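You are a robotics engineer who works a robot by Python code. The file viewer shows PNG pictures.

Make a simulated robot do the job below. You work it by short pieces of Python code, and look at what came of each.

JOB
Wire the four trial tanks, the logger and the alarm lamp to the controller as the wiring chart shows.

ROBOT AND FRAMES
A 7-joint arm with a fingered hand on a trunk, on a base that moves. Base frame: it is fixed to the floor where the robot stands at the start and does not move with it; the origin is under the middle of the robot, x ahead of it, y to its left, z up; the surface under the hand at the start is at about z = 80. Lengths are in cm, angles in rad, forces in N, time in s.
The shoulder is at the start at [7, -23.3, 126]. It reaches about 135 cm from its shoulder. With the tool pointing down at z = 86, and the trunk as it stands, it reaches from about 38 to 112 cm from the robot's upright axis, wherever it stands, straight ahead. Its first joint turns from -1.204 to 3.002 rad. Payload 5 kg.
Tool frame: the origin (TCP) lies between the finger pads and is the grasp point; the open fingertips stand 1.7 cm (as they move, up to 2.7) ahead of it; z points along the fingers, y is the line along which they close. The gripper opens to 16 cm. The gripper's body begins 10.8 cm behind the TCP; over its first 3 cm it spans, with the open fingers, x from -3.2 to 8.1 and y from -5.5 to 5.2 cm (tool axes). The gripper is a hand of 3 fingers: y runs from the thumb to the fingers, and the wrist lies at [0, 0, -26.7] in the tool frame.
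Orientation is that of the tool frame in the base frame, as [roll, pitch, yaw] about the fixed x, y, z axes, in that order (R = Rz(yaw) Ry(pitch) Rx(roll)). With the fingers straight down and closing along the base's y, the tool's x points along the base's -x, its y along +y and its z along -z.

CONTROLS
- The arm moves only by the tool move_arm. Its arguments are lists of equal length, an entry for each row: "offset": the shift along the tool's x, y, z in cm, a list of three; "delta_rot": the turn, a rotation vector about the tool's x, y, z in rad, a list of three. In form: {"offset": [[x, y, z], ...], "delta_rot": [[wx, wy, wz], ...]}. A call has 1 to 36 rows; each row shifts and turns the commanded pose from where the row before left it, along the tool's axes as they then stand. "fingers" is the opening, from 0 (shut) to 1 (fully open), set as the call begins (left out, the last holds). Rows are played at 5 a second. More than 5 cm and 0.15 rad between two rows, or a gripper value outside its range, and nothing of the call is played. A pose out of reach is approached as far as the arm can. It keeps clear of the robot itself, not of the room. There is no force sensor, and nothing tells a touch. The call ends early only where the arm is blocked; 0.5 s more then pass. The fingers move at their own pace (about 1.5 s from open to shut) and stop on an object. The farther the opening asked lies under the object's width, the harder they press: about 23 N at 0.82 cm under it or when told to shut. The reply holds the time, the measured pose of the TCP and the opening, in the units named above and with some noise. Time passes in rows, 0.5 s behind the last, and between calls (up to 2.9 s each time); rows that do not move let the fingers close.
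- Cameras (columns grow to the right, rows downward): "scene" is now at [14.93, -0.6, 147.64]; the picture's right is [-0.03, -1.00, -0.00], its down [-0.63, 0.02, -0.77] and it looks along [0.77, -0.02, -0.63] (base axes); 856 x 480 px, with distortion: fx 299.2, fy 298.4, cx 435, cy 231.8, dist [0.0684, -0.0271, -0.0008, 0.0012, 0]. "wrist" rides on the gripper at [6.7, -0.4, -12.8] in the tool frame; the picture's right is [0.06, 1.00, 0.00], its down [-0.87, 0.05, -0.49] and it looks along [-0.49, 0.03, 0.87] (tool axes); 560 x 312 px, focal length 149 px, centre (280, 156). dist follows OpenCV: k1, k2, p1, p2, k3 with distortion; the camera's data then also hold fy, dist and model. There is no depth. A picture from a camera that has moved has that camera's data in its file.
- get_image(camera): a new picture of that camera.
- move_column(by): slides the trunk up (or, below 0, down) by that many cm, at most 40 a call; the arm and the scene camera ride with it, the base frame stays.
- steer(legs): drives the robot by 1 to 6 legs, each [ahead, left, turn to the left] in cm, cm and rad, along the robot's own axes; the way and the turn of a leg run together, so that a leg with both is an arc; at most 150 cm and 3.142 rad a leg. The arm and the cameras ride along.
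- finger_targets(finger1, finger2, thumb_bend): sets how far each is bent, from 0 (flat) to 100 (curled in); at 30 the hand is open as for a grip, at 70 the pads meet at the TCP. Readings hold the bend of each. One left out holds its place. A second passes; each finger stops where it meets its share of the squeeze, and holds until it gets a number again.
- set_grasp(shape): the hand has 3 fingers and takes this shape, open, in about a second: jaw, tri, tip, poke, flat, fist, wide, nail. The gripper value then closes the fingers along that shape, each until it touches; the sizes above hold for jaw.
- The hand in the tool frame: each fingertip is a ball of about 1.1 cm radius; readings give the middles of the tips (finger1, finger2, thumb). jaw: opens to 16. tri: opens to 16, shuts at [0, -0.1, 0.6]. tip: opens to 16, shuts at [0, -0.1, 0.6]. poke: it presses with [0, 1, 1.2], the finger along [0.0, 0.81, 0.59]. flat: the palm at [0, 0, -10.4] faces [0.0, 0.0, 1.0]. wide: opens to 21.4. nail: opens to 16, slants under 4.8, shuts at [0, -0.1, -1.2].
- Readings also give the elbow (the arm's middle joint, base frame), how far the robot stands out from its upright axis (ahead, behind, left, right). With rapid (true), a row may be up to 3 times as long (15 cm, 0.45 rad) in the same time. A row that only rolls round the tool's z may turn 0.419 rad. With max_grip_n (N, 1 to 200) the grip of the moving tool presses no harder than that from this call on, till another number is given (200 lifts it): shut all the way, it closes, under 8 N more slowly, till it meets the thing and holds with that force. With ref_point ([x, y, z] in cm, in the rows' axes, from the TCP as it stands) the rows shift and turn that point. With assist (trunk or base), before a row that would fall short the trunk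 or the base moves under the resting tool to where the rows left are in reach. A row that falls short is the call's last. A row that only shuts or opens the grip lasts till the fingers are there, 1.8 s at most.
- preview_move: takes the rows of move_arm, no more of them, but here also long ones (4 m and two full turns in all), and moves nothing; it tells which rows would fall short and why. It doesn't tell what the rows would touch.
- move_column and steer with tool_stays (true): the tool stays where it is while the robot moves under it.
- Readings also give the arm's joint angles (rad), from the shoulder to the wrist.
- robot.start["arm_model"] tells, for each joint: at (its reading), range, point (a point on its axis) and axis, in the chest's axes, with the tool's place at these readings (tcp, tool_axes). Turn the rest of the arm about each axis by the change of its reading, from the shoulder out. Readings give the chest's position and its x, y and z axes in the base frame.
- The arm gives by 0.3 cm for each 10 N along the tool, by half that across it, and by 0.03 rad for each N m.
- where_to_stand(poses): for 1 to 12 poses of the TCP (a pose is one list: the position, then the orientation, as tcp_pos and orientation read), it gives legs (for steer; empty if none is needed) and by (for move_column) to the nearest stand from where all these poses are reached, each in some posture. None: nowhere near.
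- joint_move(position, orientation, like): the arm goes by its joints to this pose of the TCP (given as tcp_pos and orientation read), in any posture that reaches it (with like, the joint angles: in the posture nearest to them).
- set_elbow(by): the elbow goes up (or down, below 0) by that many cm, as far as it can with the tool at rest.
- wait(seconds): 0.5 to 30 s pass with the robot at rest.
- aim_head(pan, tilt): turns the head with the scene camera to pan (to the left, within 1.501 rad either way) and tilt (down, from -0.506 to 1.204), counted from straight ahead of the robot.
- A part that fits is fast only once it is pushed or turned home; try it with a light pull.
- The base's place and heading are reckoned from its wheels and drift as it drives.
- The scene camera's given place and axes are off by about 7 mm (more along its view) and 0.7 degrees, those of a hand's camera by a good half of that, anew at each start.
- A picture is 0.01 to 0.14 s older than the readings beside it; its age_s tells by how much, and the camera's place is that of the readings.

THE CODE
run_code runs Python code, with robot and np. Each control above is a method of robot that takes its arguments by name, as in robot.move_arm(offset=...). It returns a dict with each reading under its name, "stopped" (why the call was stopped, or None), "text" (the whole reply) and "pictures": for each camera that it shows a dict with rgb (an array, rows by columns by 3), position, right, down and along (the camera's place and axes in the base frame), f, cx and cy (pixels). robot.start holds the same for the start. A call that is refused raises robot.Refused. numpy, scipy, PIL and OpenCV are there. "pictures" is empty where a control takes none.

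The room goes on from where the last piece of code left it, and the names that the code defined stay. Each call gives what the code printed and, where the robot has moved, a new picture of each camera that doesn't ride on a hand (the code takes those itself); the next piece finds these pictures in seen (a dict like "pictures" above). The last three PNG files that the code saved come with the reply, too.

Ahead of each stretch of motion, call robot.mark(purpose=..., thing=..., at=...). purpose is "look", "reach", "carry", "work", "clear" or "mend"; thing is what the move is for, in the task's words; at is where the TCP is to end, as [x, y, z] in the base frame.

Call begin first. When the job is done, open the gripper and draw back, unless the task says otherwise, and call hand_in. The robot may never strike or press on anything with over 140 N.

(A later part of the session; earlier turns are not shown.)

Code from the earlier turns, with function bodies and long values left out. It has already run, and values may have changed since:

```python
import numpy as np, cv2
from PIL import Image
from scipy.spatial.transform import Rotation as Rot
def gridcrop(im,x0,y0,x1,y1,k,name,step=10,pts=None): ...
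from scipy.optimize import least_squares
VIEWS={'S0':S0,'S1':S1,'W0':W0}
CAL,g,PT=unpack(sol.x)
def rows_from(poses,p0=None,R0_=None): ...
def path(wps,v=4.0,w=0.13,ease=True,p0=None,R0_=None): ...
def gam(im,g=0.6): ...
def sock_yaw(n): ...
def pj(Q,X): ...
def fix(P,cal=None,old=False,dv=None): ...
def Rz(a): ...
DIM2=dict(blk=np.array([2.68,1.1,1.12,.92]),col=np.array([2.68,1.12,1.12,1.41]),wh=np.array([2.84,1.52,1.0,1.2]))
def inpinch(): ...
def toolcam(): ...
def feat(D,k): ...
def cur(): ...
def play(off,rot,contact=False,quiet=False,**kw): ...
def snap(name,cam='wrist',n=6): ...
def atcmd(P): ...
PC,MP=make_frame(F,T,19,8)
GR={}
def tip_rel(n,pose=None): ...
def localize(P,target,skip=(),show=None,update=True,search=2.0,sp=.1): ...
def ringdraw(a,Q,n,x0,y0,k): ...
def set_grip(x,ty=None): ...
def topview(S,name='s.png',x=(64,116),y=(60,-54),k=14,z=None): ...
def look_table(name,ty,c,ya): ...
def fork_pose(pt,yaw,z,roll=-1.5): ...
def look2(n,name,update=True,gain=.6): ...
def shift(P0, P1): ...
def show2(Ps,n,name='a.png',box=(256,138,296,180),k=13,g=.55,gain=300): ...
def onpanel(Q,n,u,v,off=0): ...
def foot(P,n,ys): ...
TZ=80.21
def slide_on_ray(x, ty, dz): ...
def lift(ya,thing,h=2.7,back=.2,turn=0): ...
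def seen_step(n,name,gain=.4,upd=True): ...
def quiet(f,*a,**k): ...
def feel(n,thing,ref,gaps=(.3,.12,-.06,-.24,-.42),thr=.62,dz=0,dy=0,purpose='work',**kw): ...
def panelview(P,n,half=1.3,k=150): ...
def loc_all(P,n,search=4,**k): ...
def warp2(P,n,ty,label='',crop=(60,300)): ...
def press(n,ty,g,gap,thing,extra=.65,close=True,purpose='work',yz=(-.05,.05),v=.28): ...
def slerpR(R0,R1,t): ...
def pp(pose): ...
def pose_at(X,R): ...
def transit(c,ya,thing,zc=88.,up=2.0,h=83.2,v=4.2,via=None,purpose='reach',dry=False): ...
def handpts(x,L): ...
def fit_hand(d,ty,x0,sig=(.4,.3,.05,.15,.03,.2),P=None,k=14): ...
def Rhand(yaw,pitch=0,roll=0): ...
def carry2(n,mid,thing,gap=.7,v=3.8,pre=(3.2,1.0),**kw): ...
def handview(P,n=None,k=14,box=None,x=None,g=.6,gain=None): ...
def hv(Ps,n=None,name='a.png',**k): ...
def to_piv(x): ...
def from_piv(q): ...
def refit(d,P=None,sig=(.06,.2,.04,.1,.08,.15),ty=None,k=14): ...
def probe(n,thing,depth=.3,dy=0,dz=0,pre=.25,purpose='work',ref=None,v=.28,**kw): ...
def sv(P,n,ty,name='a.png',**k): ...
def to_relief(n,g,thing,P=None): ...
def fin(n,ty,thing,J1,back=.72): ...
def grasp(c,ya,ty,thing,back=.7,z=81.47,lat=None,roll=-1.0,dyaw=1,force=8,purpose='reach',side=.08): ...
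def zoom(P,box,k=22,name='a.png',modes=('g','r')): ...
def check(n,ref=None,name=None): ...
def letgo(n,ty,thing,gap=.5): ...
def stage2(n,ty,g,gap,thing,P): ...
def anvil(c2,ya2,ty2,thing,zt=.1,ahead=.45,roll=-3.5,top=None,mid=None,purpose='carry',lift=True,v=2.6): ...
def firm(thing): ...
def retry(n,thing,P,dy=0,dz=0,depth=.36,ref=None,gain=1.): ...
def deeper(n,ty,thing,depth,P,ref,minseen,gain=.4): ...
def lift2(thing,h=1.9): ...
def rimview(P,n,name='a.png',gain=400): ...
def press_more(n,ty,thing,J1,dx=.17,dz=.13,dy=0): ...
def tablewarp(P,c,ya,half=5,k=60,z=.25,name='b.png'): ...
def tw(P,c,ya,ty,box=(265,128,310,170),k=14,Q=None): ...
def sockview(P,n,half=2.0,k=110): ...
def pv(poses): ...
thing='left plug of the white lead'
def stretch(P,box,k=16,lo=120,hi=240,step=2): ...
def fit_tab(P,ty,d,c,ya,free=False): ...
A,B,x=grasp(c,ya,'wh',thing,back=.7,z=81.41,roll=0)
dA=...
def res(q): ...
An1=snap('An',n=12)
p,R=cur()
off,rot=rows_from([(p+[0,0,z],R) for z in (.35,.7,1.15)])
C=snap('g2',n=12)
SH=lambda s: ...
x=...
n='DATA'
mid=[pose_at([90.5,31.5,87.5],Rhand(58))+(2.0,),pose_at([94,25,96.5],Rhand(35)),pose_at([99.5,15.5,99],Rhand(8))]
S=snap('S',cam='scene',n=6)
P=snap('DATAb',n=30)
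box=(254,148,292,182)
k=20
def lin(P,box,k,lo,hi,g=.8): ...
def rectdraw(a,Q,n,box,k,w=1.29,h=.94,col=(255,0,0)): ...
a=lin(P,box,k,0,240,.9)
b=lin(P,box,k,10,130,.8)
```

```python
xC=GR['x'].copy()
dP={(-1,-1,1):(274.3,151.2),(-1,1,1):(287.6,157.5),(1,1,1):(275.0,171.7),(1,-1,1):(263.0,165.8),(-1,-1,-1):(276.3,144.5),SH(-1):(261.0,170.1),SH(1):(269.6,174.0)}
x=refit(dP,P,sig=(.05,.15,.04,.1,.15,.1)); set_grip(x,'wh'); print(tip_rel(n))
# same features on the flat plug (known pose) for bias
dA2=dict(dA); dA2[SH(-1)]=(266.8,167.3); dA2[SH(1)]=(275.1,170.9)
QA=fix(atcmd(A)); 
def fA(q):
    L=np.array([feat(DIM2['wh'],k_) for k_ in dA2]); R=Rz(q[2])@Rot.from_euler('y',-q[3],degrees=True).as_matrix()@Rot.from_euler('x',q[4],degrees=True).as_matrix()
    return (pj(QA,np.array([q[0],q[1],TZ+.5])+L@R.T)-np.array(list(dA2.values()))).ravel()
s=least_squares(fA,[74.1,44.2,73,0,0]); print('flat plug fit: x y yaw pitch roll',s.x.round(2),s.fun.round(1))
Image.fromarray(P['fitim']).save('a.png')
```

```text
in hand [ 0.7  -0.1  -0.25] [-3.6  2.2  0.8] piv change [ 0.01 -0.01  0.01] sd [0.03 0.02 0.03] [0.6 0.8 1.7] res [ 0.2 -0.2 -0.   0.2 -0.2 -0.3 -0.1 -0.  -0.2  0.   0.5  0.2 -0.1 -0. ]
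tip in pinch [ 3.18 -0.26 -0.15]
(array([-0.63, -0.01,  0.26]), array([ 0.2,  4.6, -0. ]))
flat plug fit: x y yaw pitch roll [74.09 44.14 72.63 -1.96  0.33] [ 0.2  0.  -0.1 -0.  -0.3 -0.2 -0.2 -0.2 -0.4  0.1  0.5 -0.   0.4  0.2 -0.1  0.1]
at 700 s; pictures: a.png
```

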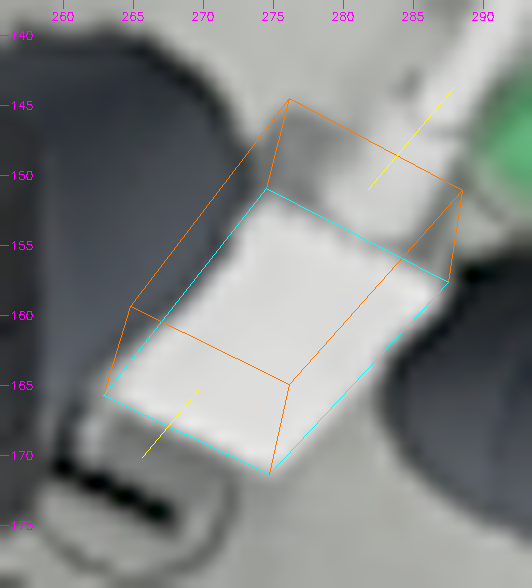

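```python
xr=x.copy(); x0=x.copy(); x0[2]+=.07; x0[5]=np.radians(.3); set_grip(x0,'wh')
Pref=P; P=probe(n,thing,depth=.36,pre=.3,dy=.0,ref=Pref)
ims=[]
for p_ in (Pref,P):
    b=lin(p_,box,k,5,200,.7); rectdraw(b,p_['Q'],n,box,k); ims.append(b)
Image.fromarray(np.hstack(ims)).save('a.png')
```

```text
tip in pinch [ 3.18 -0.26 -0.08]
t 701.4 meas-cmd [-0.04 -0.    0.05] [0.1 0.  0. ] tcp [106.48  12.08  96.53] tips [[1.49, 2.94, -1.1], [-1.53, 1.63, 0.39], [0.02, -1.55, 0.37]] w 3.36 
rings DATA 0.36(-0.0,0.1) ALARM 1.00(0.0,-0.0) | seen-cmd [-0.07  0.08  0.01] [ 0.1  0.  -0.1]
tip cmd [0.36 0.   0.  ] seen [0.28 0.07 0.01] [-0.1 -0.   0.1] meas [0.32 0.   0.05] [[-3.55, 1.75, 0.53], [0.05, 1.74, 0.21], [-0.12, -1.79, 0.17]]
plug shift px [ 1.125 -5.625] match 0.78
at 702 s; pictures: scene, a.png
```

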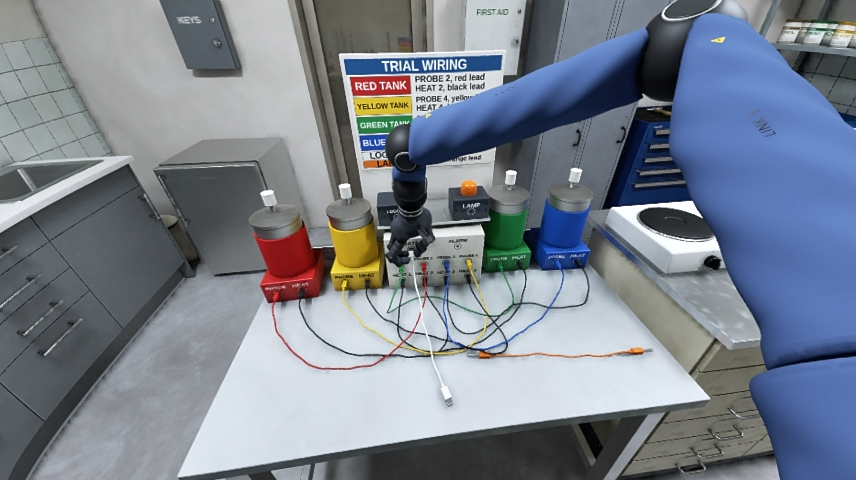

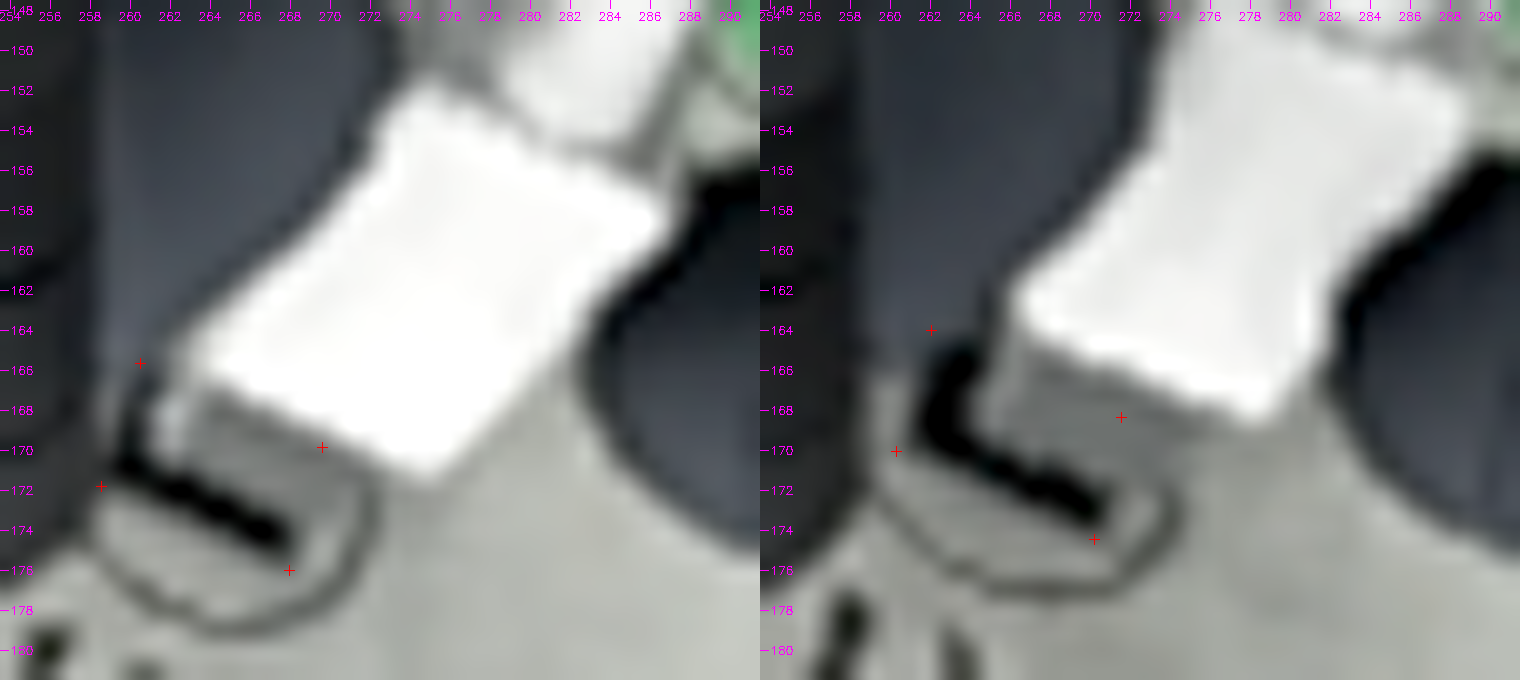

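```python
P=snap('DATAc',n=30); localize(P,n,update=False,search=4,sp=.2)
box=(254,134,298,180); k=16
a=lin(P,box,k,0,245,1.0); b=lin(P,box,k,10,150,.8); rectdraw(b,P['Q'],n,box,k)
Image.fromarray(np.hstack([a,b])).save('a.png')
S=snap('S',cam='scene',n=10); Image.fromarray(gridcrop(gam(S['rgb'],.6),385,230,445,285,14,None,step=5)).save('b.png')
```

```text
rings DATA 0.36(-0.0,0.1) ALARM 1.00(0.0,-0.0) | seen-cmd [-0.07  0.08  0.01] [ 0.1  0.  -0.1]
at 702 s; pictures: a.png, b.png
```

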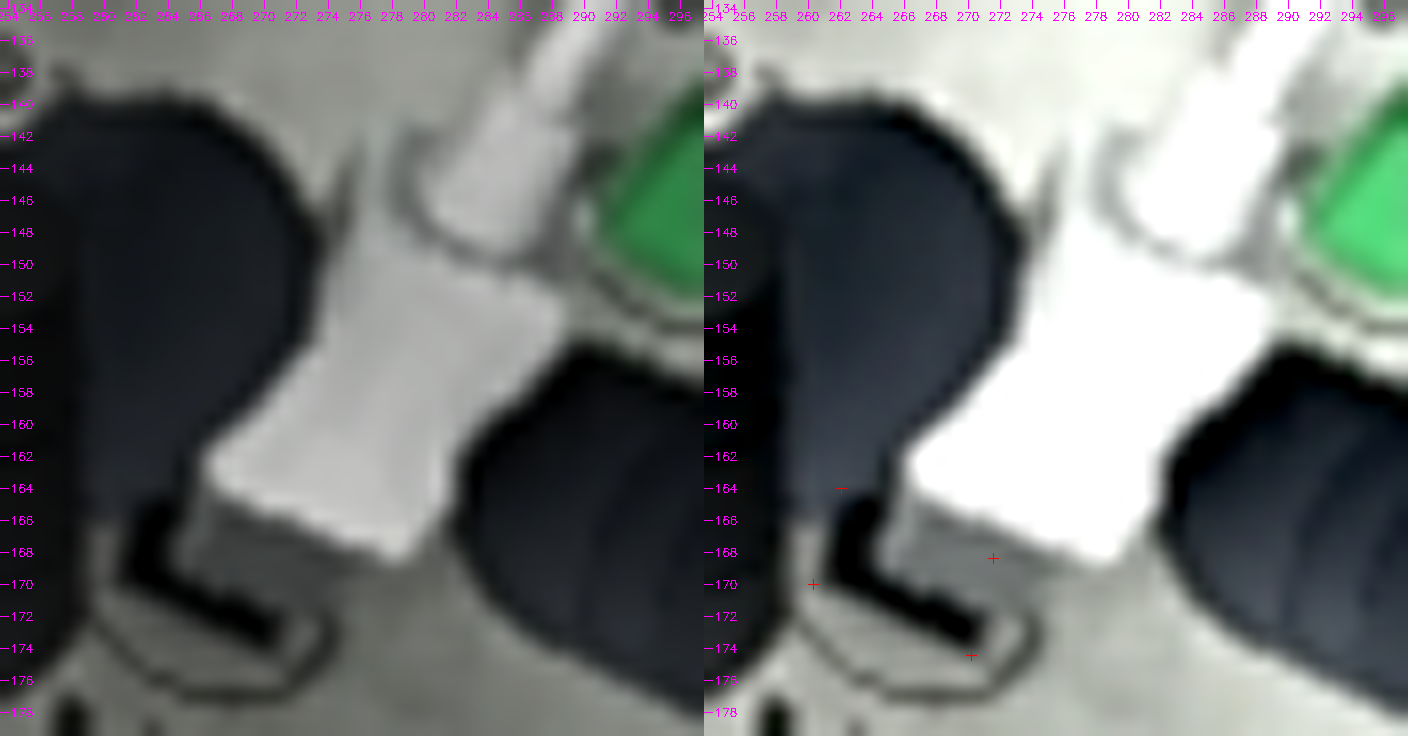

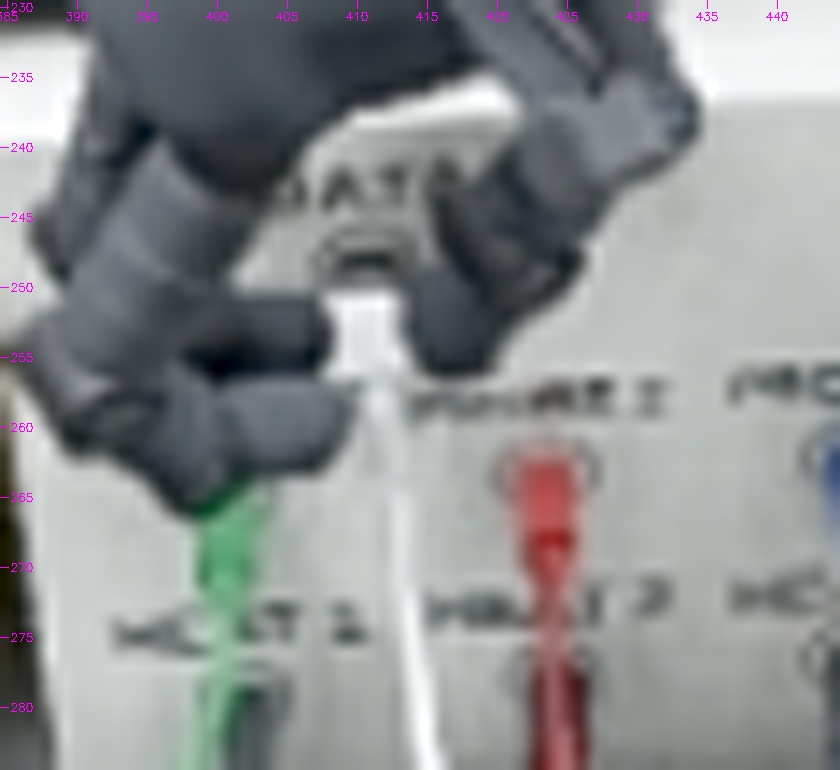

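```python
dP={(-1,-1,1):(276.9,145.7),(-1,1,1):(289.3,151.8),(1,1,1):(278.8,169.1),(1,-1,1):(266.0,163.5),SH(-1):(264.0,168.6),SH(1):(272.6,172.6)}
for zpr in (-.3,-.6,-.9):
    x=fit_hand(dP,'wh',[.4,0,zpr,-.03,.15,0.],sig=(1,.3,.03,.2,.3,.2),P=P)
    pt=P['true']; M=Rz(np.degrees(sock_yaw(n)))
    Lc=np.array([[2.39,-.57,.4],[2.39,.57,.4],[2.39,.57,-.4],[2.39,-.57,-.4]]); W=pt[0]+handpts(x,Lc)@pt[1].T
    print('   shell corners rel socket',((W-PT[n])@M).round(2).tolist())
x=fit_hand(dP,'wh',[.4,0,-.5,-.03,.15,0.],sig=(1,.3,1,.2,.3,.2),P=P)
Image.fromarray(P['fitim']).save('a.png')
```

```text
in hand [ 0.08 -0.09 -0.31] [0.4 6.9 1.7] sd [0.04 0.03 0.03] [0.6 0.9 2.1] res [-0.5 -0.2  0.9  0.2 -0.7 -0.2 -0.4 -0.1  0.4  0.3  0.3 -0.1]
   shell corners rel socket [[-0.44, -0.38, 0.48], [-0.52, 0.76, 0.52], [-0.46, 0.79, -0.28], [-0.38, -0.35, -0.32]]
in hand [ 0.41  0.   -0.6 ] [0.  8.7 1.8] sd [0.04 0.03 0.03] [0.7 0.9 2.3] res [-0.3 -0.1  0.6  0.2 -0.8 -0.2 -0.2 -0.1  0.5  0.3  0.2 -0.1]
   shell corners rel socket [[-0.16, -0.28, 0.24], [-0.23, 0.85, 0.28], [-0.14, 0.89, -0.51], [-0.07, -0.25, -0.55]]
in hand [ 0.74  0.1  -0.9 ] [-0.4 10.5  1.9] sd [0.04 0.03 0.03] [0.7 1.  2.4] res [-0.1 -0.1  0.3  0.1 -1.  -0.3 -0.  -0.1  0.7  0.4  0.1 -0.1]
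   shell corners rel socket [[0.13, -0.19, 0.01], [0.06, 0.95, 0.05], [0.17, 0.98, -0.74], [0.24, -0.15, -0.78]]
in hand [ 0.53  0.04 -0.71] [-0.1  9.3  1.9] sd [0.26 0.08 0.24] [0.7 1.7 2.3] res [-0.2 -0.1  0.5  0.1 -0.9 -0.3 -0.1 -0.1  0.6  0.4  0.1 -0.1]
at 702 s; pictures: a.png
```

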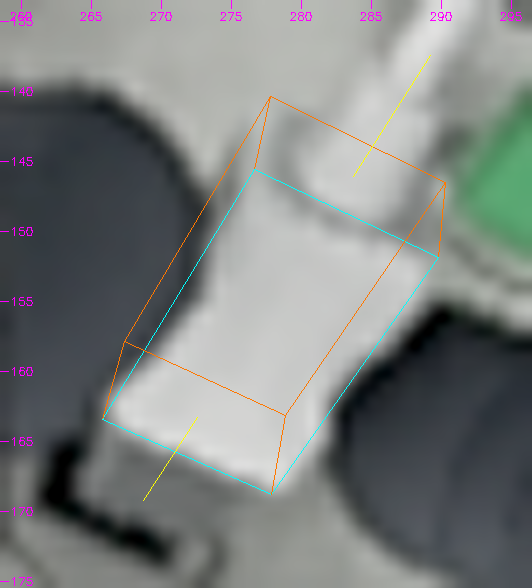

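```python
def mark_pts(P,pts,Q=None,s=2.5,g=.7,crop=None):
    Q=Q or P.get('Q') or fix(atcmd(P)); im=cv2.resize(gam(P['rgb'],g),None,fx=s,fy=s,interpolation=cv2.INTER_CUBIC)
    for nm,X in pts.items():
        u=pj(Q,np.array(X,float))[0]; q=(int((u[0]+.5)*s),int((u[1]+.5)*s)); cv2.drawMarker(im,q,(255,0,0),cv2.MARKER_CROSS,9,1); cv2.putText(im,nm,(q[0]+5,q[1]-5),0,.45,(255,0,0),1)
    return im
pts={'cL':(110.45,20.3,100),'cR':(109.05,-9.8,100),'LOG':PT['LOG'],'LAMP':PT['LAMP']}
Image.fromarray(mark_pts(P,pts)).save('a.png')
Image.fromarray(mark_pts(VIEWS['DATAb'],pts)).save('b.png')
Image.fromarray(gridcrop(gam(VIEWS['S0']['rgb'] if False else S['rgb'],.7),320,170,540,300,6,None,step=10)).save('s.png')
```

```text
at 702 s; pictures: a.png, b.png, s.png
```

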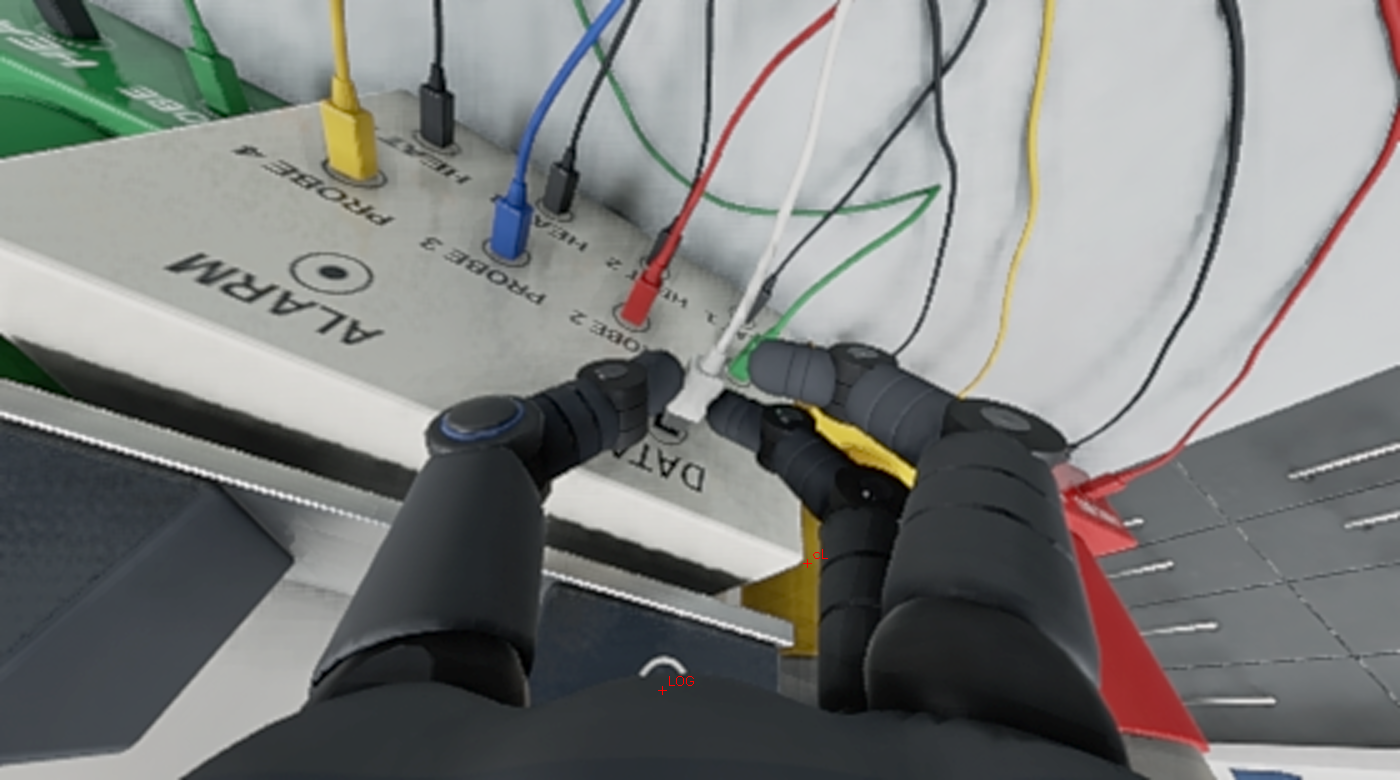

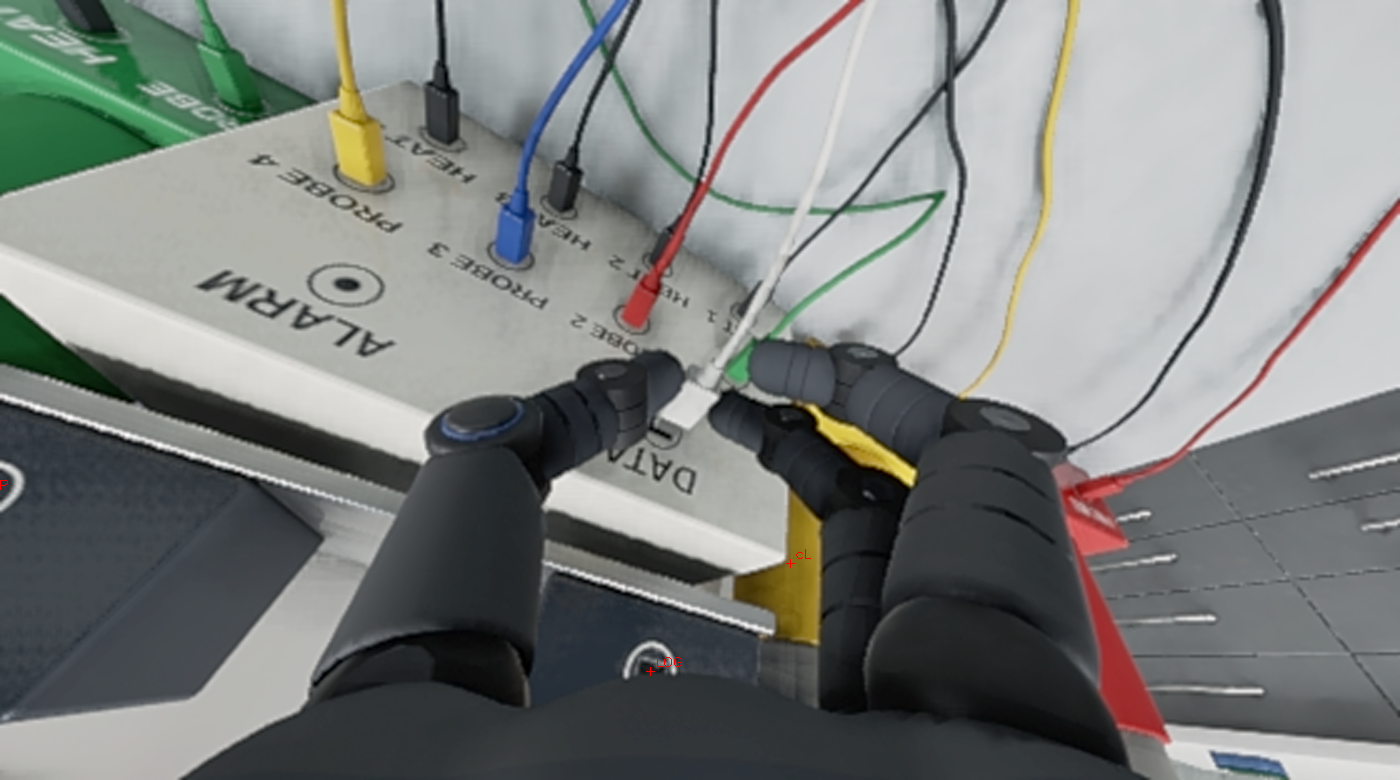

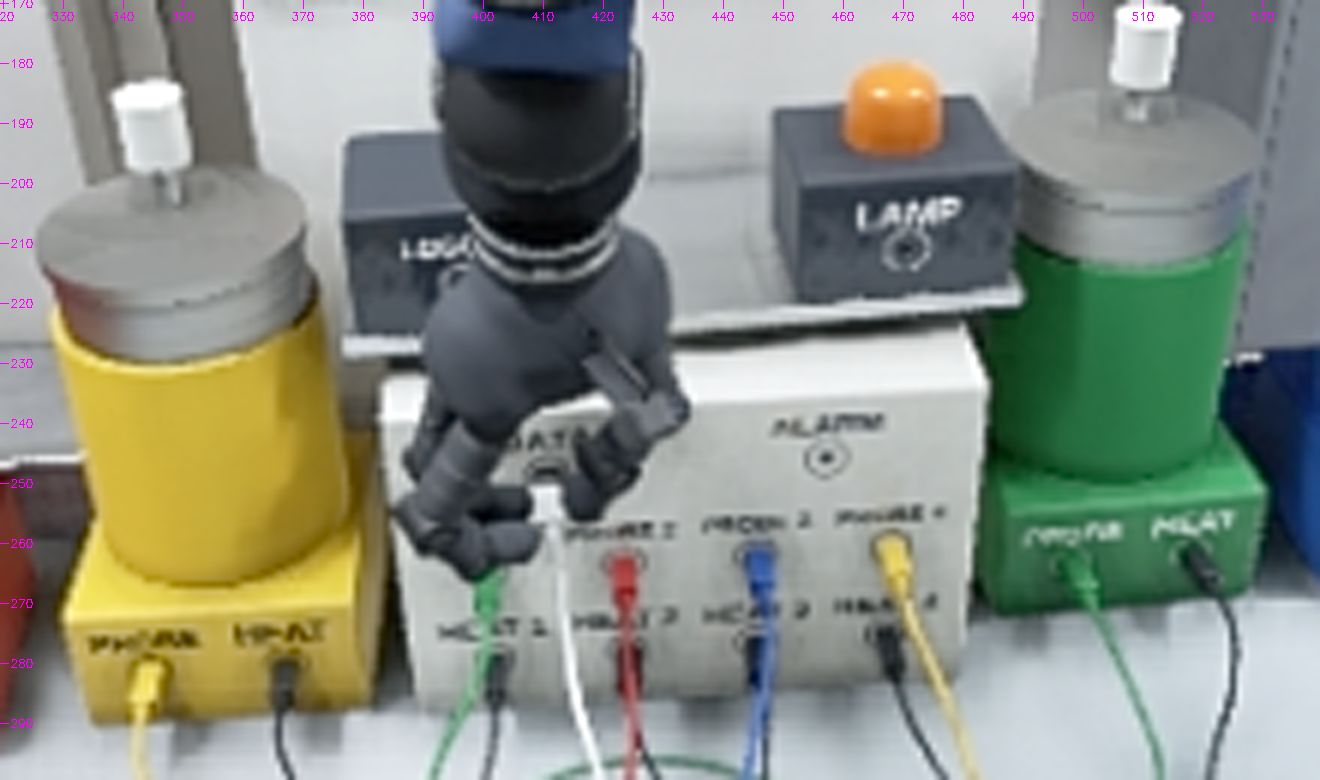

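```python
def ray(Q,uv):
    o=np.array(Q['position'],float); f=lambda ab:(pj(Q,o+np.array(Q['along'])*50+ab[0]*np.array(Q['right'])+ab[1]*np.array(Q['down']))[0]-uv)
    ab=least_squares(f,[0,0]).x; d=np.array(Q['along'])*50+ab[0]*np.array(Q['right'])+ab[1]*np.array(Q['down']); return o,d/np.linalg.norm(d)
def onplane(Q,uv,X0,nrm):
    o,d=ray(Q,np.array(uv,float)); t=((np.array(X0)-o)@nrm)/(d@nrm); return o+t*d
def tri(obs):
    A_=np.zeros((3,3)); b_=np.zeros(3)
    for Q,uv in obs:
        o,d=ray(Q,np.array(uv,float)); Mx=np.eye(3)-np.outer(d,d); A_+=Mx; b_+=Mx@o
    X=np.linalg.solve(A_,b_); return X,[ (pj(Q,X)[0]-uv).round(1) for Q,uv in obs]
nD=Rz(np.degrees(sock_yaw('DATA')))[:,0]; QS=fix(S); Qa=P['Q']; Qb=VIEWS['DATAb']['Q']
print('corner',[onplane(Q,uv,PT['DATA'],nD).round(2) for Q,uv in ((Qa,(320.3,222.3)),(Qb,(313.1,222)),(QS,(383.3,236.8)))])
print('corner R',onplane(QS,(484.3,232.8),PT['DATA'],nD).round(2))
print('shelf L',tri([(Qa,(316.7,257.5)),(Qb,(308.7,254)),(QS,(376.8,226.0))]))
nL=Rz(np.degrees(sock_yaw('LOG')))[:,0]
print('logger top L',onplane(QS,(377.3,205.6),PT['LOG'],nL).round(2),'bottom L',onplane(QS,(379.3,225),PT['LOG'],nL).round(2), onplane(Qa,(311.3,258.3),PT['LOG'],nL).round(2))
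nY=Rz(np.degrees(sock_yaw('YP')))[:,0]; mid_=(PT['YP']+PT['YH'])/2
print('yellow base top corners',onplane(QS,(330.3,271.5),mid_,nY).round(2),onplane(QS,(380,269.5),mid_,nY).round(2))
for dep in (6.5,7.5):
    ax=mid_+dep*nY; print(dep,ax.round(1),'lid centre',onplane(QS,(348,208),ax,nY).round(1),'lid edges',onplane(QS,(326,211),ax,nY).round(1),onplane(QS,(370.5,205),ax,nY).round(1),'sleeve',onplane(QS,(328.3,222),ax,nY).round(1),onplane(QS,(373.3,217),ax,nY).round(1))
print('cyl front foot',onplane(QS,(357,266.5),[0,0,88.2],np.array([0,0,1.])).round(1))
print(MP.round(3),PC)
```

```text
corner [array([110.45,  20.04,  99.78]), array([110.45,  19.94,  99.78]), array([110.45,  19.94, 100.77])]
corner R [109.04  -9.71 100.17]
shelf L (array([113.69 ,  21.714, 102.544]), [array([-0.5,  0.7]), array([ 0.1, -0.1]), array([-0.1,  0.2])])
logger top L [113.9   20.75 109.24] bottom L [113.91  20.95 102.77] [113.91  21.18 102.64]
yellow base top corners [112.06  37.45  88.45] [111.18  22.33  88.08]
6.5 [118.1  29.9  84.1] lid centre [118.1  29.7 106.9] lid edges [118.5  36.2 106.2] [117.7  23.1 107.6] sleeve [118.5  36.3 102.4] [117.7  22.8 103.5]
7.5 [119.1  29.9  84.1] lid centre [119.1  29.9 106.4] lid edges [119.5  36.4 105.7] [118.7  23.2 107.1] sleeve [119.5  36.6 101.8] [118.7  22.9 102.9]
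cyl front foot [113.6  29.6  88.2]
[[-0.868 -0.395 -0.302]
 [-0.373  0.919 -0.128]
 [ 0.329  0.001 -0.944]] [-0.74   0.075  0.57 ]
at 702 s; pictures: none, as the robot has not moved
```

```python
TC=toolcam(); ex=np.array([1.,0,0])
def jt(uv,xp,r=1.15): 
    X=onplane(TC,np.array(uv)/2.5-.5,[xp+r,0,0],ex); X[0]=xp; return X
J={'f2':[np.array([-1.5,1.63,.4]),jt((788,418),-1.5),jt((865,492),-1.5),np.array([-1.5,4.3,-10.6])],
   'f1':[np.array([1.5,2.94,-1.1]),jt((860,352),1.5),jt((1008,420),1.5),np.array([1.5,4.3,-10.6])],
   'th':[np.array([0,-1.55,.4]),jt((608,375),0),jt((478,415),0),np.array([0,-4.3,-10.6])]}
for k_,v_ in J.items(): print(k_,np.round(v_,1).tolist(),'pinch',np.round((np.array(v_)-PC)@MP,1).tolist())
def hand_spheres():
    S_=[]
    for k_,v_ in J.items():
        for i,(a_,b_) in enumerate(zip(v_[:-1],v_[1:])):
            for t in np.linspace(0,1,7): S_.append((k_+str(i),a_+(b_-a_)*t,(1.1,1.25,1.4)[i] if t>0 or i==0 else 1.4))
    for z in (-12,-14,-16.5,-20):
        for xx in (-1.5,1.5):
            for yy in (-3.6,0,3.6): S_.append(('palm',np.array([xx,yy*(1 if z>-17 else .5),z]),2.0))
    return S_
HS=hand_spheres()
def boxd(X,c0,yaw,lo,hi):
    q=(X-np.array(c0))@Rz(yaw); d=np.maximum(np.array(lo)-q,q-np.array(hi)); return np.linalg.norm(np.maximum(d,0))+min(d.max(),0)
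def cyld(X,ax,r,z0,z1):
    d=np.array([np.hypot(*(X[:2]-ax))-r,max(z0-X[2],X[2]-z1)]); return np.linalg.norm(np.maximum(d,0))+min(d.max(),0)
OB={'ctrl':lambda X:boxd(X,[110.45,20.05,99.85],-2.72,[0,-29.9,-20],[15,0,0]),
    'shelf':lambda X:boxd(X,[113.65,21.7,102.55],0,[0,-34,-.6],[12,0,0]),
    'logger':lambda X:boxd(X,[113.9,20.9,109.2],-2.3,[0,-10.6,-6.7],[8,0,0]),
    'lamp':lambda X:boxd(X,[114.1,-1.1,109.2],-2.3,[0,-10.6,-6.7],[8,0,0]),
    'dome':lambda X:cyld(X,np.array([118,-6.6]),2.5,109,114),
    'ytank':lambda X:cyld(X,np.array([119.9,29.8]),6.7,88,106.4),
    'gtank':lambda X:cyld(X,np.array([121.3,-21]),6.7,88,106.4)}
def clear(pose,ob=None):
    p,R=pose; out={}
    for on,f in OB.items():
        ds=[(f(p+R@s[1])-s[2],s[0]) for s in HS]; d,w=min(ds); out[on]=(round(d,2),w)
    return {k:v for k,v in out.items() if v[0]<2.5}
print('now',clear(cur()))
for ps in (-36,-40,-44,-48):
    for nm,C0,sg in (('L',np.array([110.45,20.05,99.85]),1),('R',np.array([109.04,-9.78,99.85]),-1)):
        yw=-2.72+sg*ps; a=abs(np.radians(ps)); inx=1.75*np.sin(a)-.98; iny=1.75*np.cos(a)-.98
        X=C0+Rz(-2.72)@np.array([inx,-sg*iny,.45]); print(nm,ps,round(inx,2),round(iny,2),clear(pose_at(X,Rhand(yw))))
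```

```text
f2 [[-1.5, 1.6, 0.4], [-1.5, 3.4, -1.5], [-1.5, 4.8, -5.1], [-1.5, 4.3, -10.6]] pinch [[0.0, 1.7, 0.2], [-1.3, 3.3, 1.8], [-3.0, 4.7, 5.0], [-4.6, 4.2, 10.2]]
f1 [[1.5, 2.9, -1.1], [1.5, 5.0, -2.1], [1.5, 7.1, -5.7], [1.5, 4.3, -10.6]] pinch [[-3.6, 1.7, 0.5], [-4.7, 3.6, 1.2], [-6.6, 5.6, 4.3], [-7.2, 3.0, 9.3]]
th [[0.0, -1.6, 0.4], [0.0, -3.0, -1.8], [0.0, -5.9, -4.5], [0.0, -4.3, -10.6]] pinch [[-0.1, -1.8, 0.1], [-0.3, -3.2, 2.4], [-0.1, -5.8, 5.4], [-2.7, -4.3, 10.9]]
now {'ctrl': (np.float64(1.31), 'th1')}
L -36 0.05 0.44 {'ctrl': (np.float64(0.04), 'f20'), 'shelf': (np.float64(1.04), 'f21'), 'logger': (np.float64(1.73), 'f20'), 'ytank': (np.float64(1.9), 'f22')}
R -36 0.05 0.44 {'ctrl': (np.float64(0.04), 'f20'), 'shelf': (np.float64(1.54), 'th1'), 'lamp': (np.float64(1.45), 'th1')}
L -40 0.14 0.36 {'ctrl': (np.float64(0.04), 'f20'), 'shelf': (np.float64(0.76), 'f21'), 'logger': (np.float64(1.51), 'f21'), 'ytank': (np.float64(1.47), 'f22')}
R -40 0.14 0.36 {'ctrl': (np.float64(0.04), 'f20'), 'shelf': (np.float64(1.23), 'th1'), 'lamp': (np.float64(1.1), 'th1')}
L -44 0.24 0.28 {'ctrl': (np.float64(0.04), 'f20'), 'shelf': (np.float64(0.49), 'f21'), 'logger': (np.float64(1.28), 'f21'), 'ytank': (np.float64(1.06), 'f22')}
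R -44 0.24 0.28 {'ctrl': (np.float64(0.04), 'f20'), 'shelf': (np.float64(0.95), 'th1'), 'lamp': (np.float64(0.77), 'th1')}
L -48 0.32 0.19 {'ctrl': (np.float64(0.04), 'f20'), 'shelf': (np.float64(0.25), 'f21'), 'logger': (np.float64(1.08), 'f21'), 'ytank': (np.float64(0.68), 'f22')}
R -48 0.32 0.19 {'ctrl': (np.float64(0.04), 'f20'), 'shelf': (np.float64(0.69), 'th1'), 'lamp': (np.float64(0.46), 'th1')}
at 702 s; pictures: none, as the robot has not moved
```

```python
res_=[]
for nm,Pv in VIEWS.items():
    if Pv['rgb'].shape[1]!=560: continue
    try: Q=fix(atcmd(Pv))
    except Exception: continue
    for lab,X in (('L',np.array([75.3,51.2,80.7])),('R',np.array([75.0,8.6,80.7]))):
        d=X-np.array(Q['position']); z=d@np.array(Q['along'])
        if z<3: continue
        u=pj(Q,X)[0]
        if 10<u[0]<550 and 10<u[1]<300: res_.append((round(np.linalg.norm(d),1),round(z,1),nm,lab,u.round(),(d/np.linalg.norm(d)).round(2)))
res_.sort(key=lambda r:r[1])
for r in res_[:24]: print(r)
ims=[]
for r in res_[:24]:
    u=r[4].astype(int); im=VIEWS[r[2]]['rgb']; pad=cv2.copyMakeBorder(im,40,40,40,40,0)[u[1]+10:u[1]+70,u[0]+10:u[0]+70]
    a=cv2.resize(pad,None,fx=4.3,fy=4.3,interpolation=cv2.INTER_CUBIC); cv2.putText(a,r[2]+r[3],(3,14),0,.5,(255,0,0),1); ims.append(a)
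while len(ims)%6: ims.append(ims[0]*0)
Image.fromarray(np.vstack([np.hstack(ims[i:i+6]) for i in range(0,len(ims),6)])).save('a.png')
```

```text
(np.float64(30.6), np.float64(18.3), 'W24', 'L', array([469., 218.]), array([-0.87,  0.31, -0.39]))
(np.float64(30.6), np.float64(18.3), 'W25', 'L', array([469., 218.]), array([-0.87,  0.31, -0.39]))
(np.float64(31.4), np.float64(20.1), 'W23', 'L', array([454., 188.]), array([-0.82,  0.32, -0.47]))
(np.float64(21.6), np.float64(21.1), 'r0', 'L', array([254., 176.]), array([-0.06,  0.84, -0.54]))
(np.float64(22.2), np.float64(21.6), 'g0', 'L', array([264., 186.]), array([ 0.03,  0.87, -0.5 ]))
(np.float64(22.2), np.float64(21.6), 'g1', 'L', array([264., 186.]), array([ 0.03,  0.87, -0.5 ]))
(np.float64(32.7), np.float64(22.2), 'W26', 'L', array([434., 198.]), array([-0.81,  0.32, -0.49]))
(np.float64(41.6), np.float64(22.2), 'Wh1c', 'L', array([507., 214.]), array([-0.64,  0.73, -0.25]))
(np.float64(22.6), np.float64(22.3), 'T', 'L', array([265., 175.]), array([-0.  ,  0.82, -0.57]))
(np.float64(27.5), np.float64(24.5), 'Wh4', 'L', array([338., 205.]), array([-0.59,  0.66, -0.47]))
(np.float64(34.0), np.float64(26.9), 'An', 'L', array([363., 235.]), array([-0.37,  0.87, -0.32]))
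(np.float64(30.9), np.float64(27.4), 'W', 'L', array([211., 192.]), array([ 0.01,  0.93, -0.38]))
(np.float64(34.3), np.float64(27.6), 'g2', 'L', array([362., 228.]), array([-0.37,  0.86, -0.35]))
(np.float64(31.6), np.float64(28.4), 'An2', 'L', array([224., 203.]), array([ 0.04,  0.94, -0.35]))
(np.float64(32.4), np.float64(29.7), 'g00', 'L', array([244., 211.]), array([ 0.16,  0.93, -0.35]))
(np.float64(31.8), np.float64(29.9), 'W28', 'L', array([328., 179.]), array([-0.46,  0.64, -0.61]))
(np.float64(43.3), np.float64(31.5), 'Wh1d', 'L', array([383., 250.]), array([-0.65,  0.71, -0.26]))
(np.float64(45.8), np.float64(34.0), 'Wh1b', 'L', array([395., 223.]), array([-0.67,  0.69, -0.26]))
(np.float64(45.1), np.float64(35.6), 'Wh1', 'L', array([361., 237.]), array([-0.66,  0.69, -0.3 ]))
(np.float64(52.8), np.float64(46.3), 'W27', 'R', array([278.,  74.]), array([ 0.01,  0.03, -1.  ]))
(np.float64(68.9), np.float64(67.9), 'W27', 'L', array([272., 180.]), array([ 0.01,  0.64, -0.77]))
at 702 s; pictures: a.png
```

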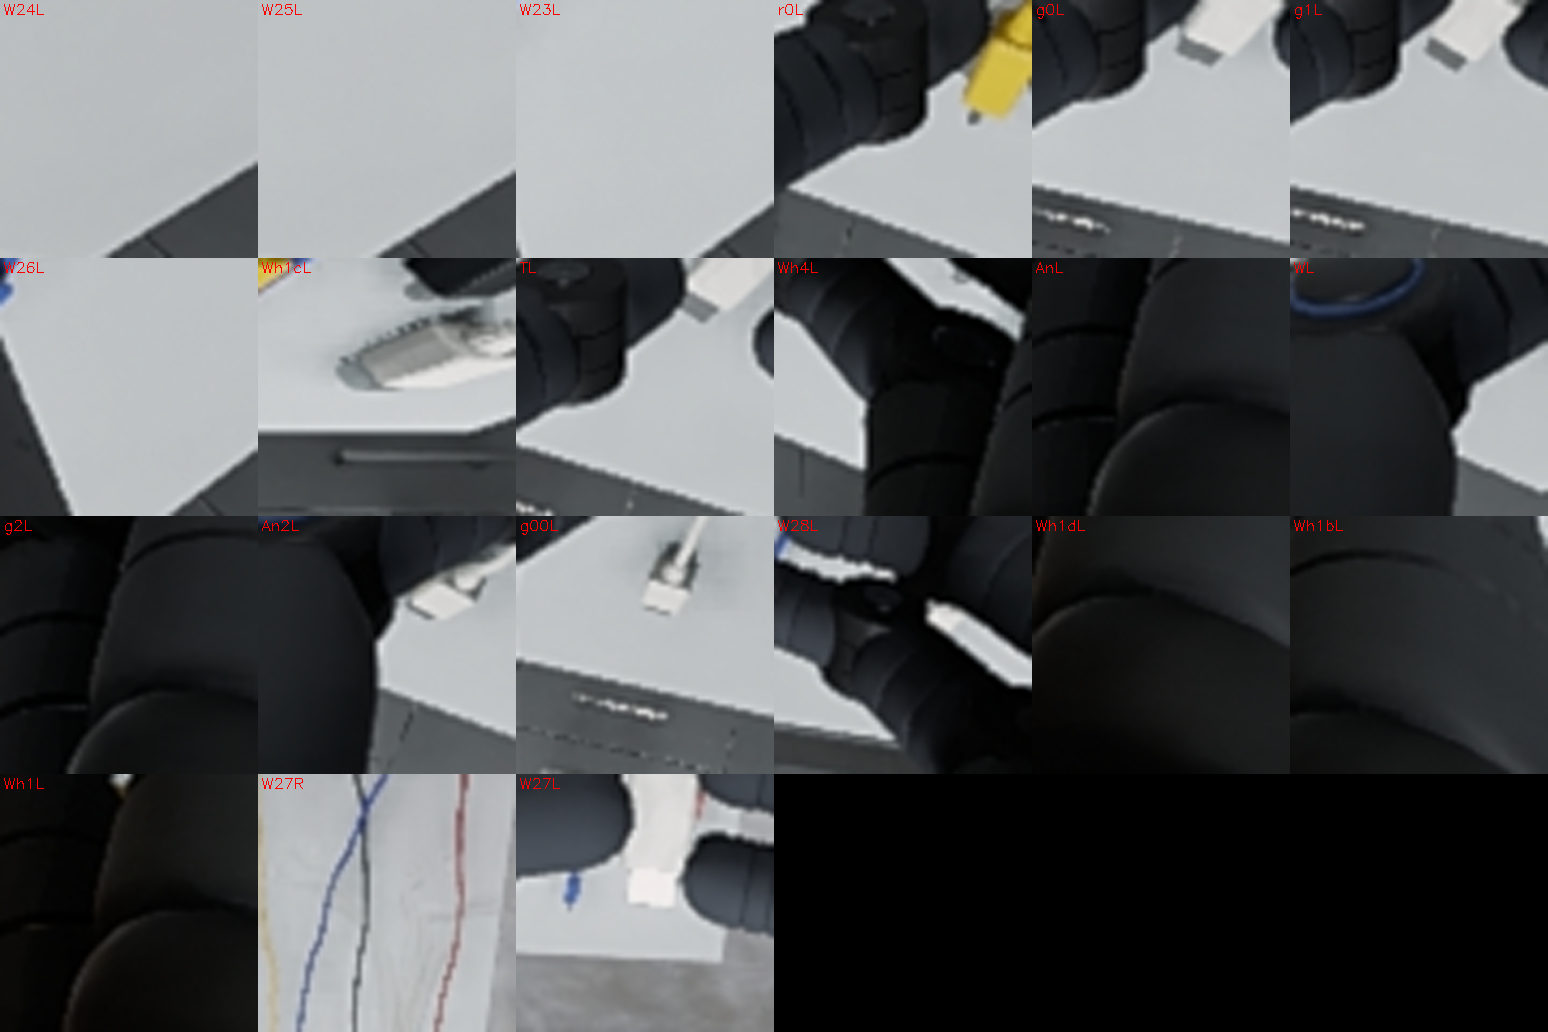

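```python
a=lin(VIEWS['Wh1c'],(488,196,540,226),16,30,245,1.0); b=lin(VIEWS['W27'],(256,146,292,186),12,30,255,1.6)
Image.fromarray(np.hstack([a[:480],b[:480]])).save('a.png')
S=snap('S',cam='scene',n=30); Image.fromarray(lin(S,(436,380,462,412),20,30,255,1.3)).save('b.png')
ims=[]
for nm in ['W%d'%i for i in range(9,27)]:
    if nm in VIEWS:
        a=cv2.resize(VIEWS[nm]['rgb'][125:195,245:315],None,fx=3.7,fy=3.7,interpolation=cv2.INTER_CUBIC); cv2.putText(a,nm,(3,14),0,.5,(255,0,0),1); ims.append(a)
while len(ims)%6: ims.append(ims[0]*0)
Image.fromarray(np.vstack([np.hstack(ims[i:i+6]) for i in range(0,len(ims),6)])).save('s.png')
```

```text
at 702 s; pictures: a.png, b.png, s.png
```

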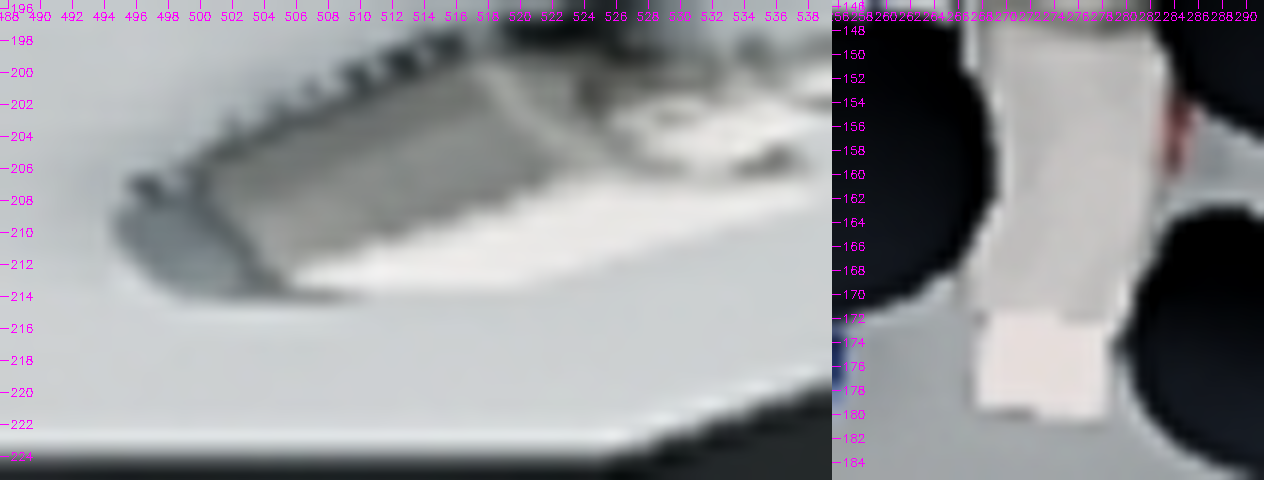

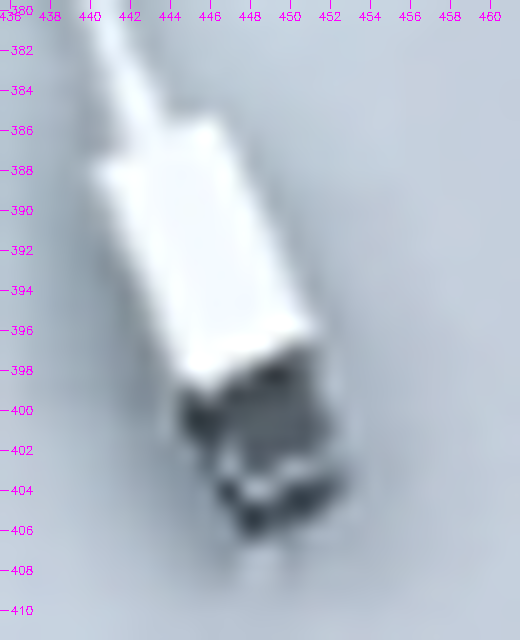

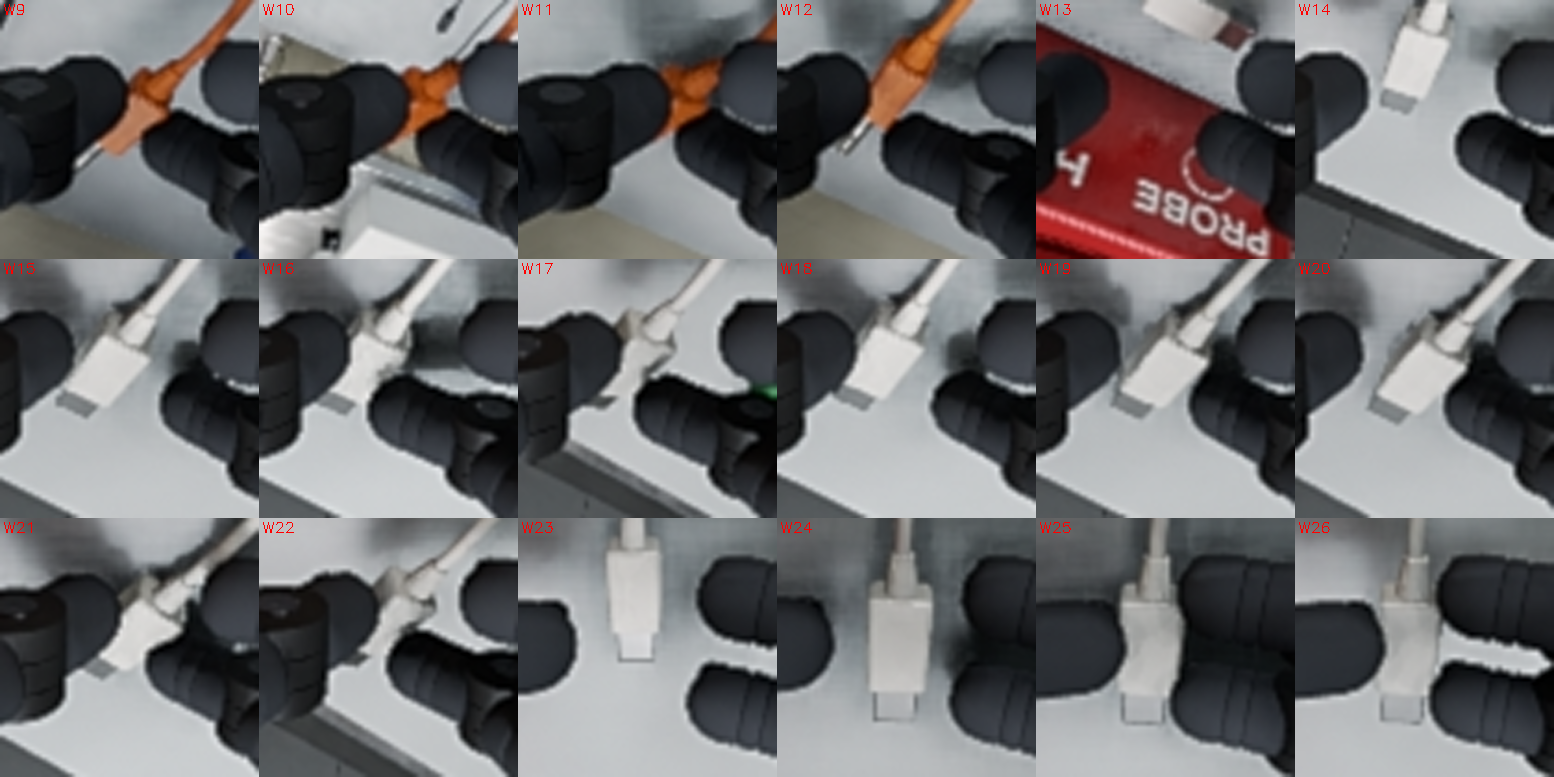

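```python
DIM2['wh']=np.array([2.78,1.52,1.0,1.15]) if isinstance(DIM2['wh'],np.ndarray) else type(DIM2['wh'])([2.78,1.52,1.0,1.15])
set_grip([.35,0,-.55,0,np.radians(8.5),np.radians(2)],'wh')
CL=np.array([110.45,20.05,99.85]); Mc=Rz(-2.72); ywc=-2.72-41.5; Rc=Rhand(ywc,0,-.5)
Xc=CL+Mc@np.array([.25,-.42,0])-Rz(ywc)@np.array([-.04,-.03,0])
p,R=cur(); X=pp((p,R))
wps=[pose_at(X+[-.5,0,0],R)+(.35,),pose_at(X+[-1.6,.3,.6],R)+(.7,),pose_at([105.6,17,100.5],Rhand(-20))+(1.3,),pose_at([108.2,20.4,102.5],Rhand(-39))+(1.1,),pose_at(Xc+[0,0,2.0],Rc)+(.7,)]
off,rot=path(wps,v=1.3,w=.09); print(len(off),robot.preview_move(offset=off[:36],delta_rot=rot[:36])['text'][:60])
# clearance along the rows
pc_,Rc_=cur(); worst={}
for o_,r_ in zip(off,rot):
    pc_=pc_+Rc_@np.array(o_); Rc_=Rc_@Rot.from_rotvec(r_).as_matrix(); cl=clear((pc_,Rc_))
    tipW=[pc_+Rc_@q for q in handpts(GR['x'],[[2.55,-.6,-.4],[2.55,.6,-.4],[2.55,.6,.4],[2.55,-.6,.4],[-1.39,0,-.5],[0,0,-.5]])]
    cl['plug']=(round(min(min(OB[o](t) for o in ('ctrl','shelf','logger')) for t in tipW),2),'')
    print(pp((pc_,Rc_)).round(1),{k:float(v[0]) for k,v in cl.items()})
```

```text
tip in pinch [ 2.86 -0.   -0.17]
18 every row is in reach
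fingertips at the last pose, as now be
[107.1  12.5  96.2] {'ctrl': 1.45, 'plug': 0.02}
[106.8  12.5  96.2] {'ctrl': 1.81, 'plug': 0.38}
[106.1  12.6  96.4] {'ctrl': 2.49, 'plug': 1.05}
[105.7  12.8  96.8] {'plug': 1.5}
[105.6  13.3  97.4] {'plug': 1.58}
[105.6  14.2  98.3] {'plug': 1.6}
[105.6  15.3  99.2] {'plug': 1.64}
[105.6  16.4 100.1] {'plug': 1.69}
[105.6  17.3 100.7] {'plug': 1.74}
[105.9  18.2 101.3] {'plug': 1.7}
[106.5  19.2 101.8] {'plug': 1.71}
[107.3  20.  102.2] {'plug': 1.87}
[108.   20.4 102.5] {'ctrl': 2.48, 'plug': 2.08}
[108.6  20.4 102.5] {'ctrl': 2.27, 'plug': 2.06}
[109.2  20.3 102.4] {'ctrl': 2.09, 'shelf': 2.24, 'plug': 1.83}
[109.8  20.2 102.3] {'ctrl': 1.89, 'shelf': 1.58, 'logger': 1.89, 'ytank': 2.08, 'plug': 1.32}
[110.4  19.9 102. ] {'ctrl': 1.51, 'shelf': 0.88, 'logger': 1.21, 'ytank': 1.5, 'plug': 0.8}
[110.7  19.6 101.8] {'ctrl': 1.24, 'shelf': 0.52, 'logger': 0.84, 'ytank': 1.25, 'plug': 0.5}
at 702 s; pictures: scene
```

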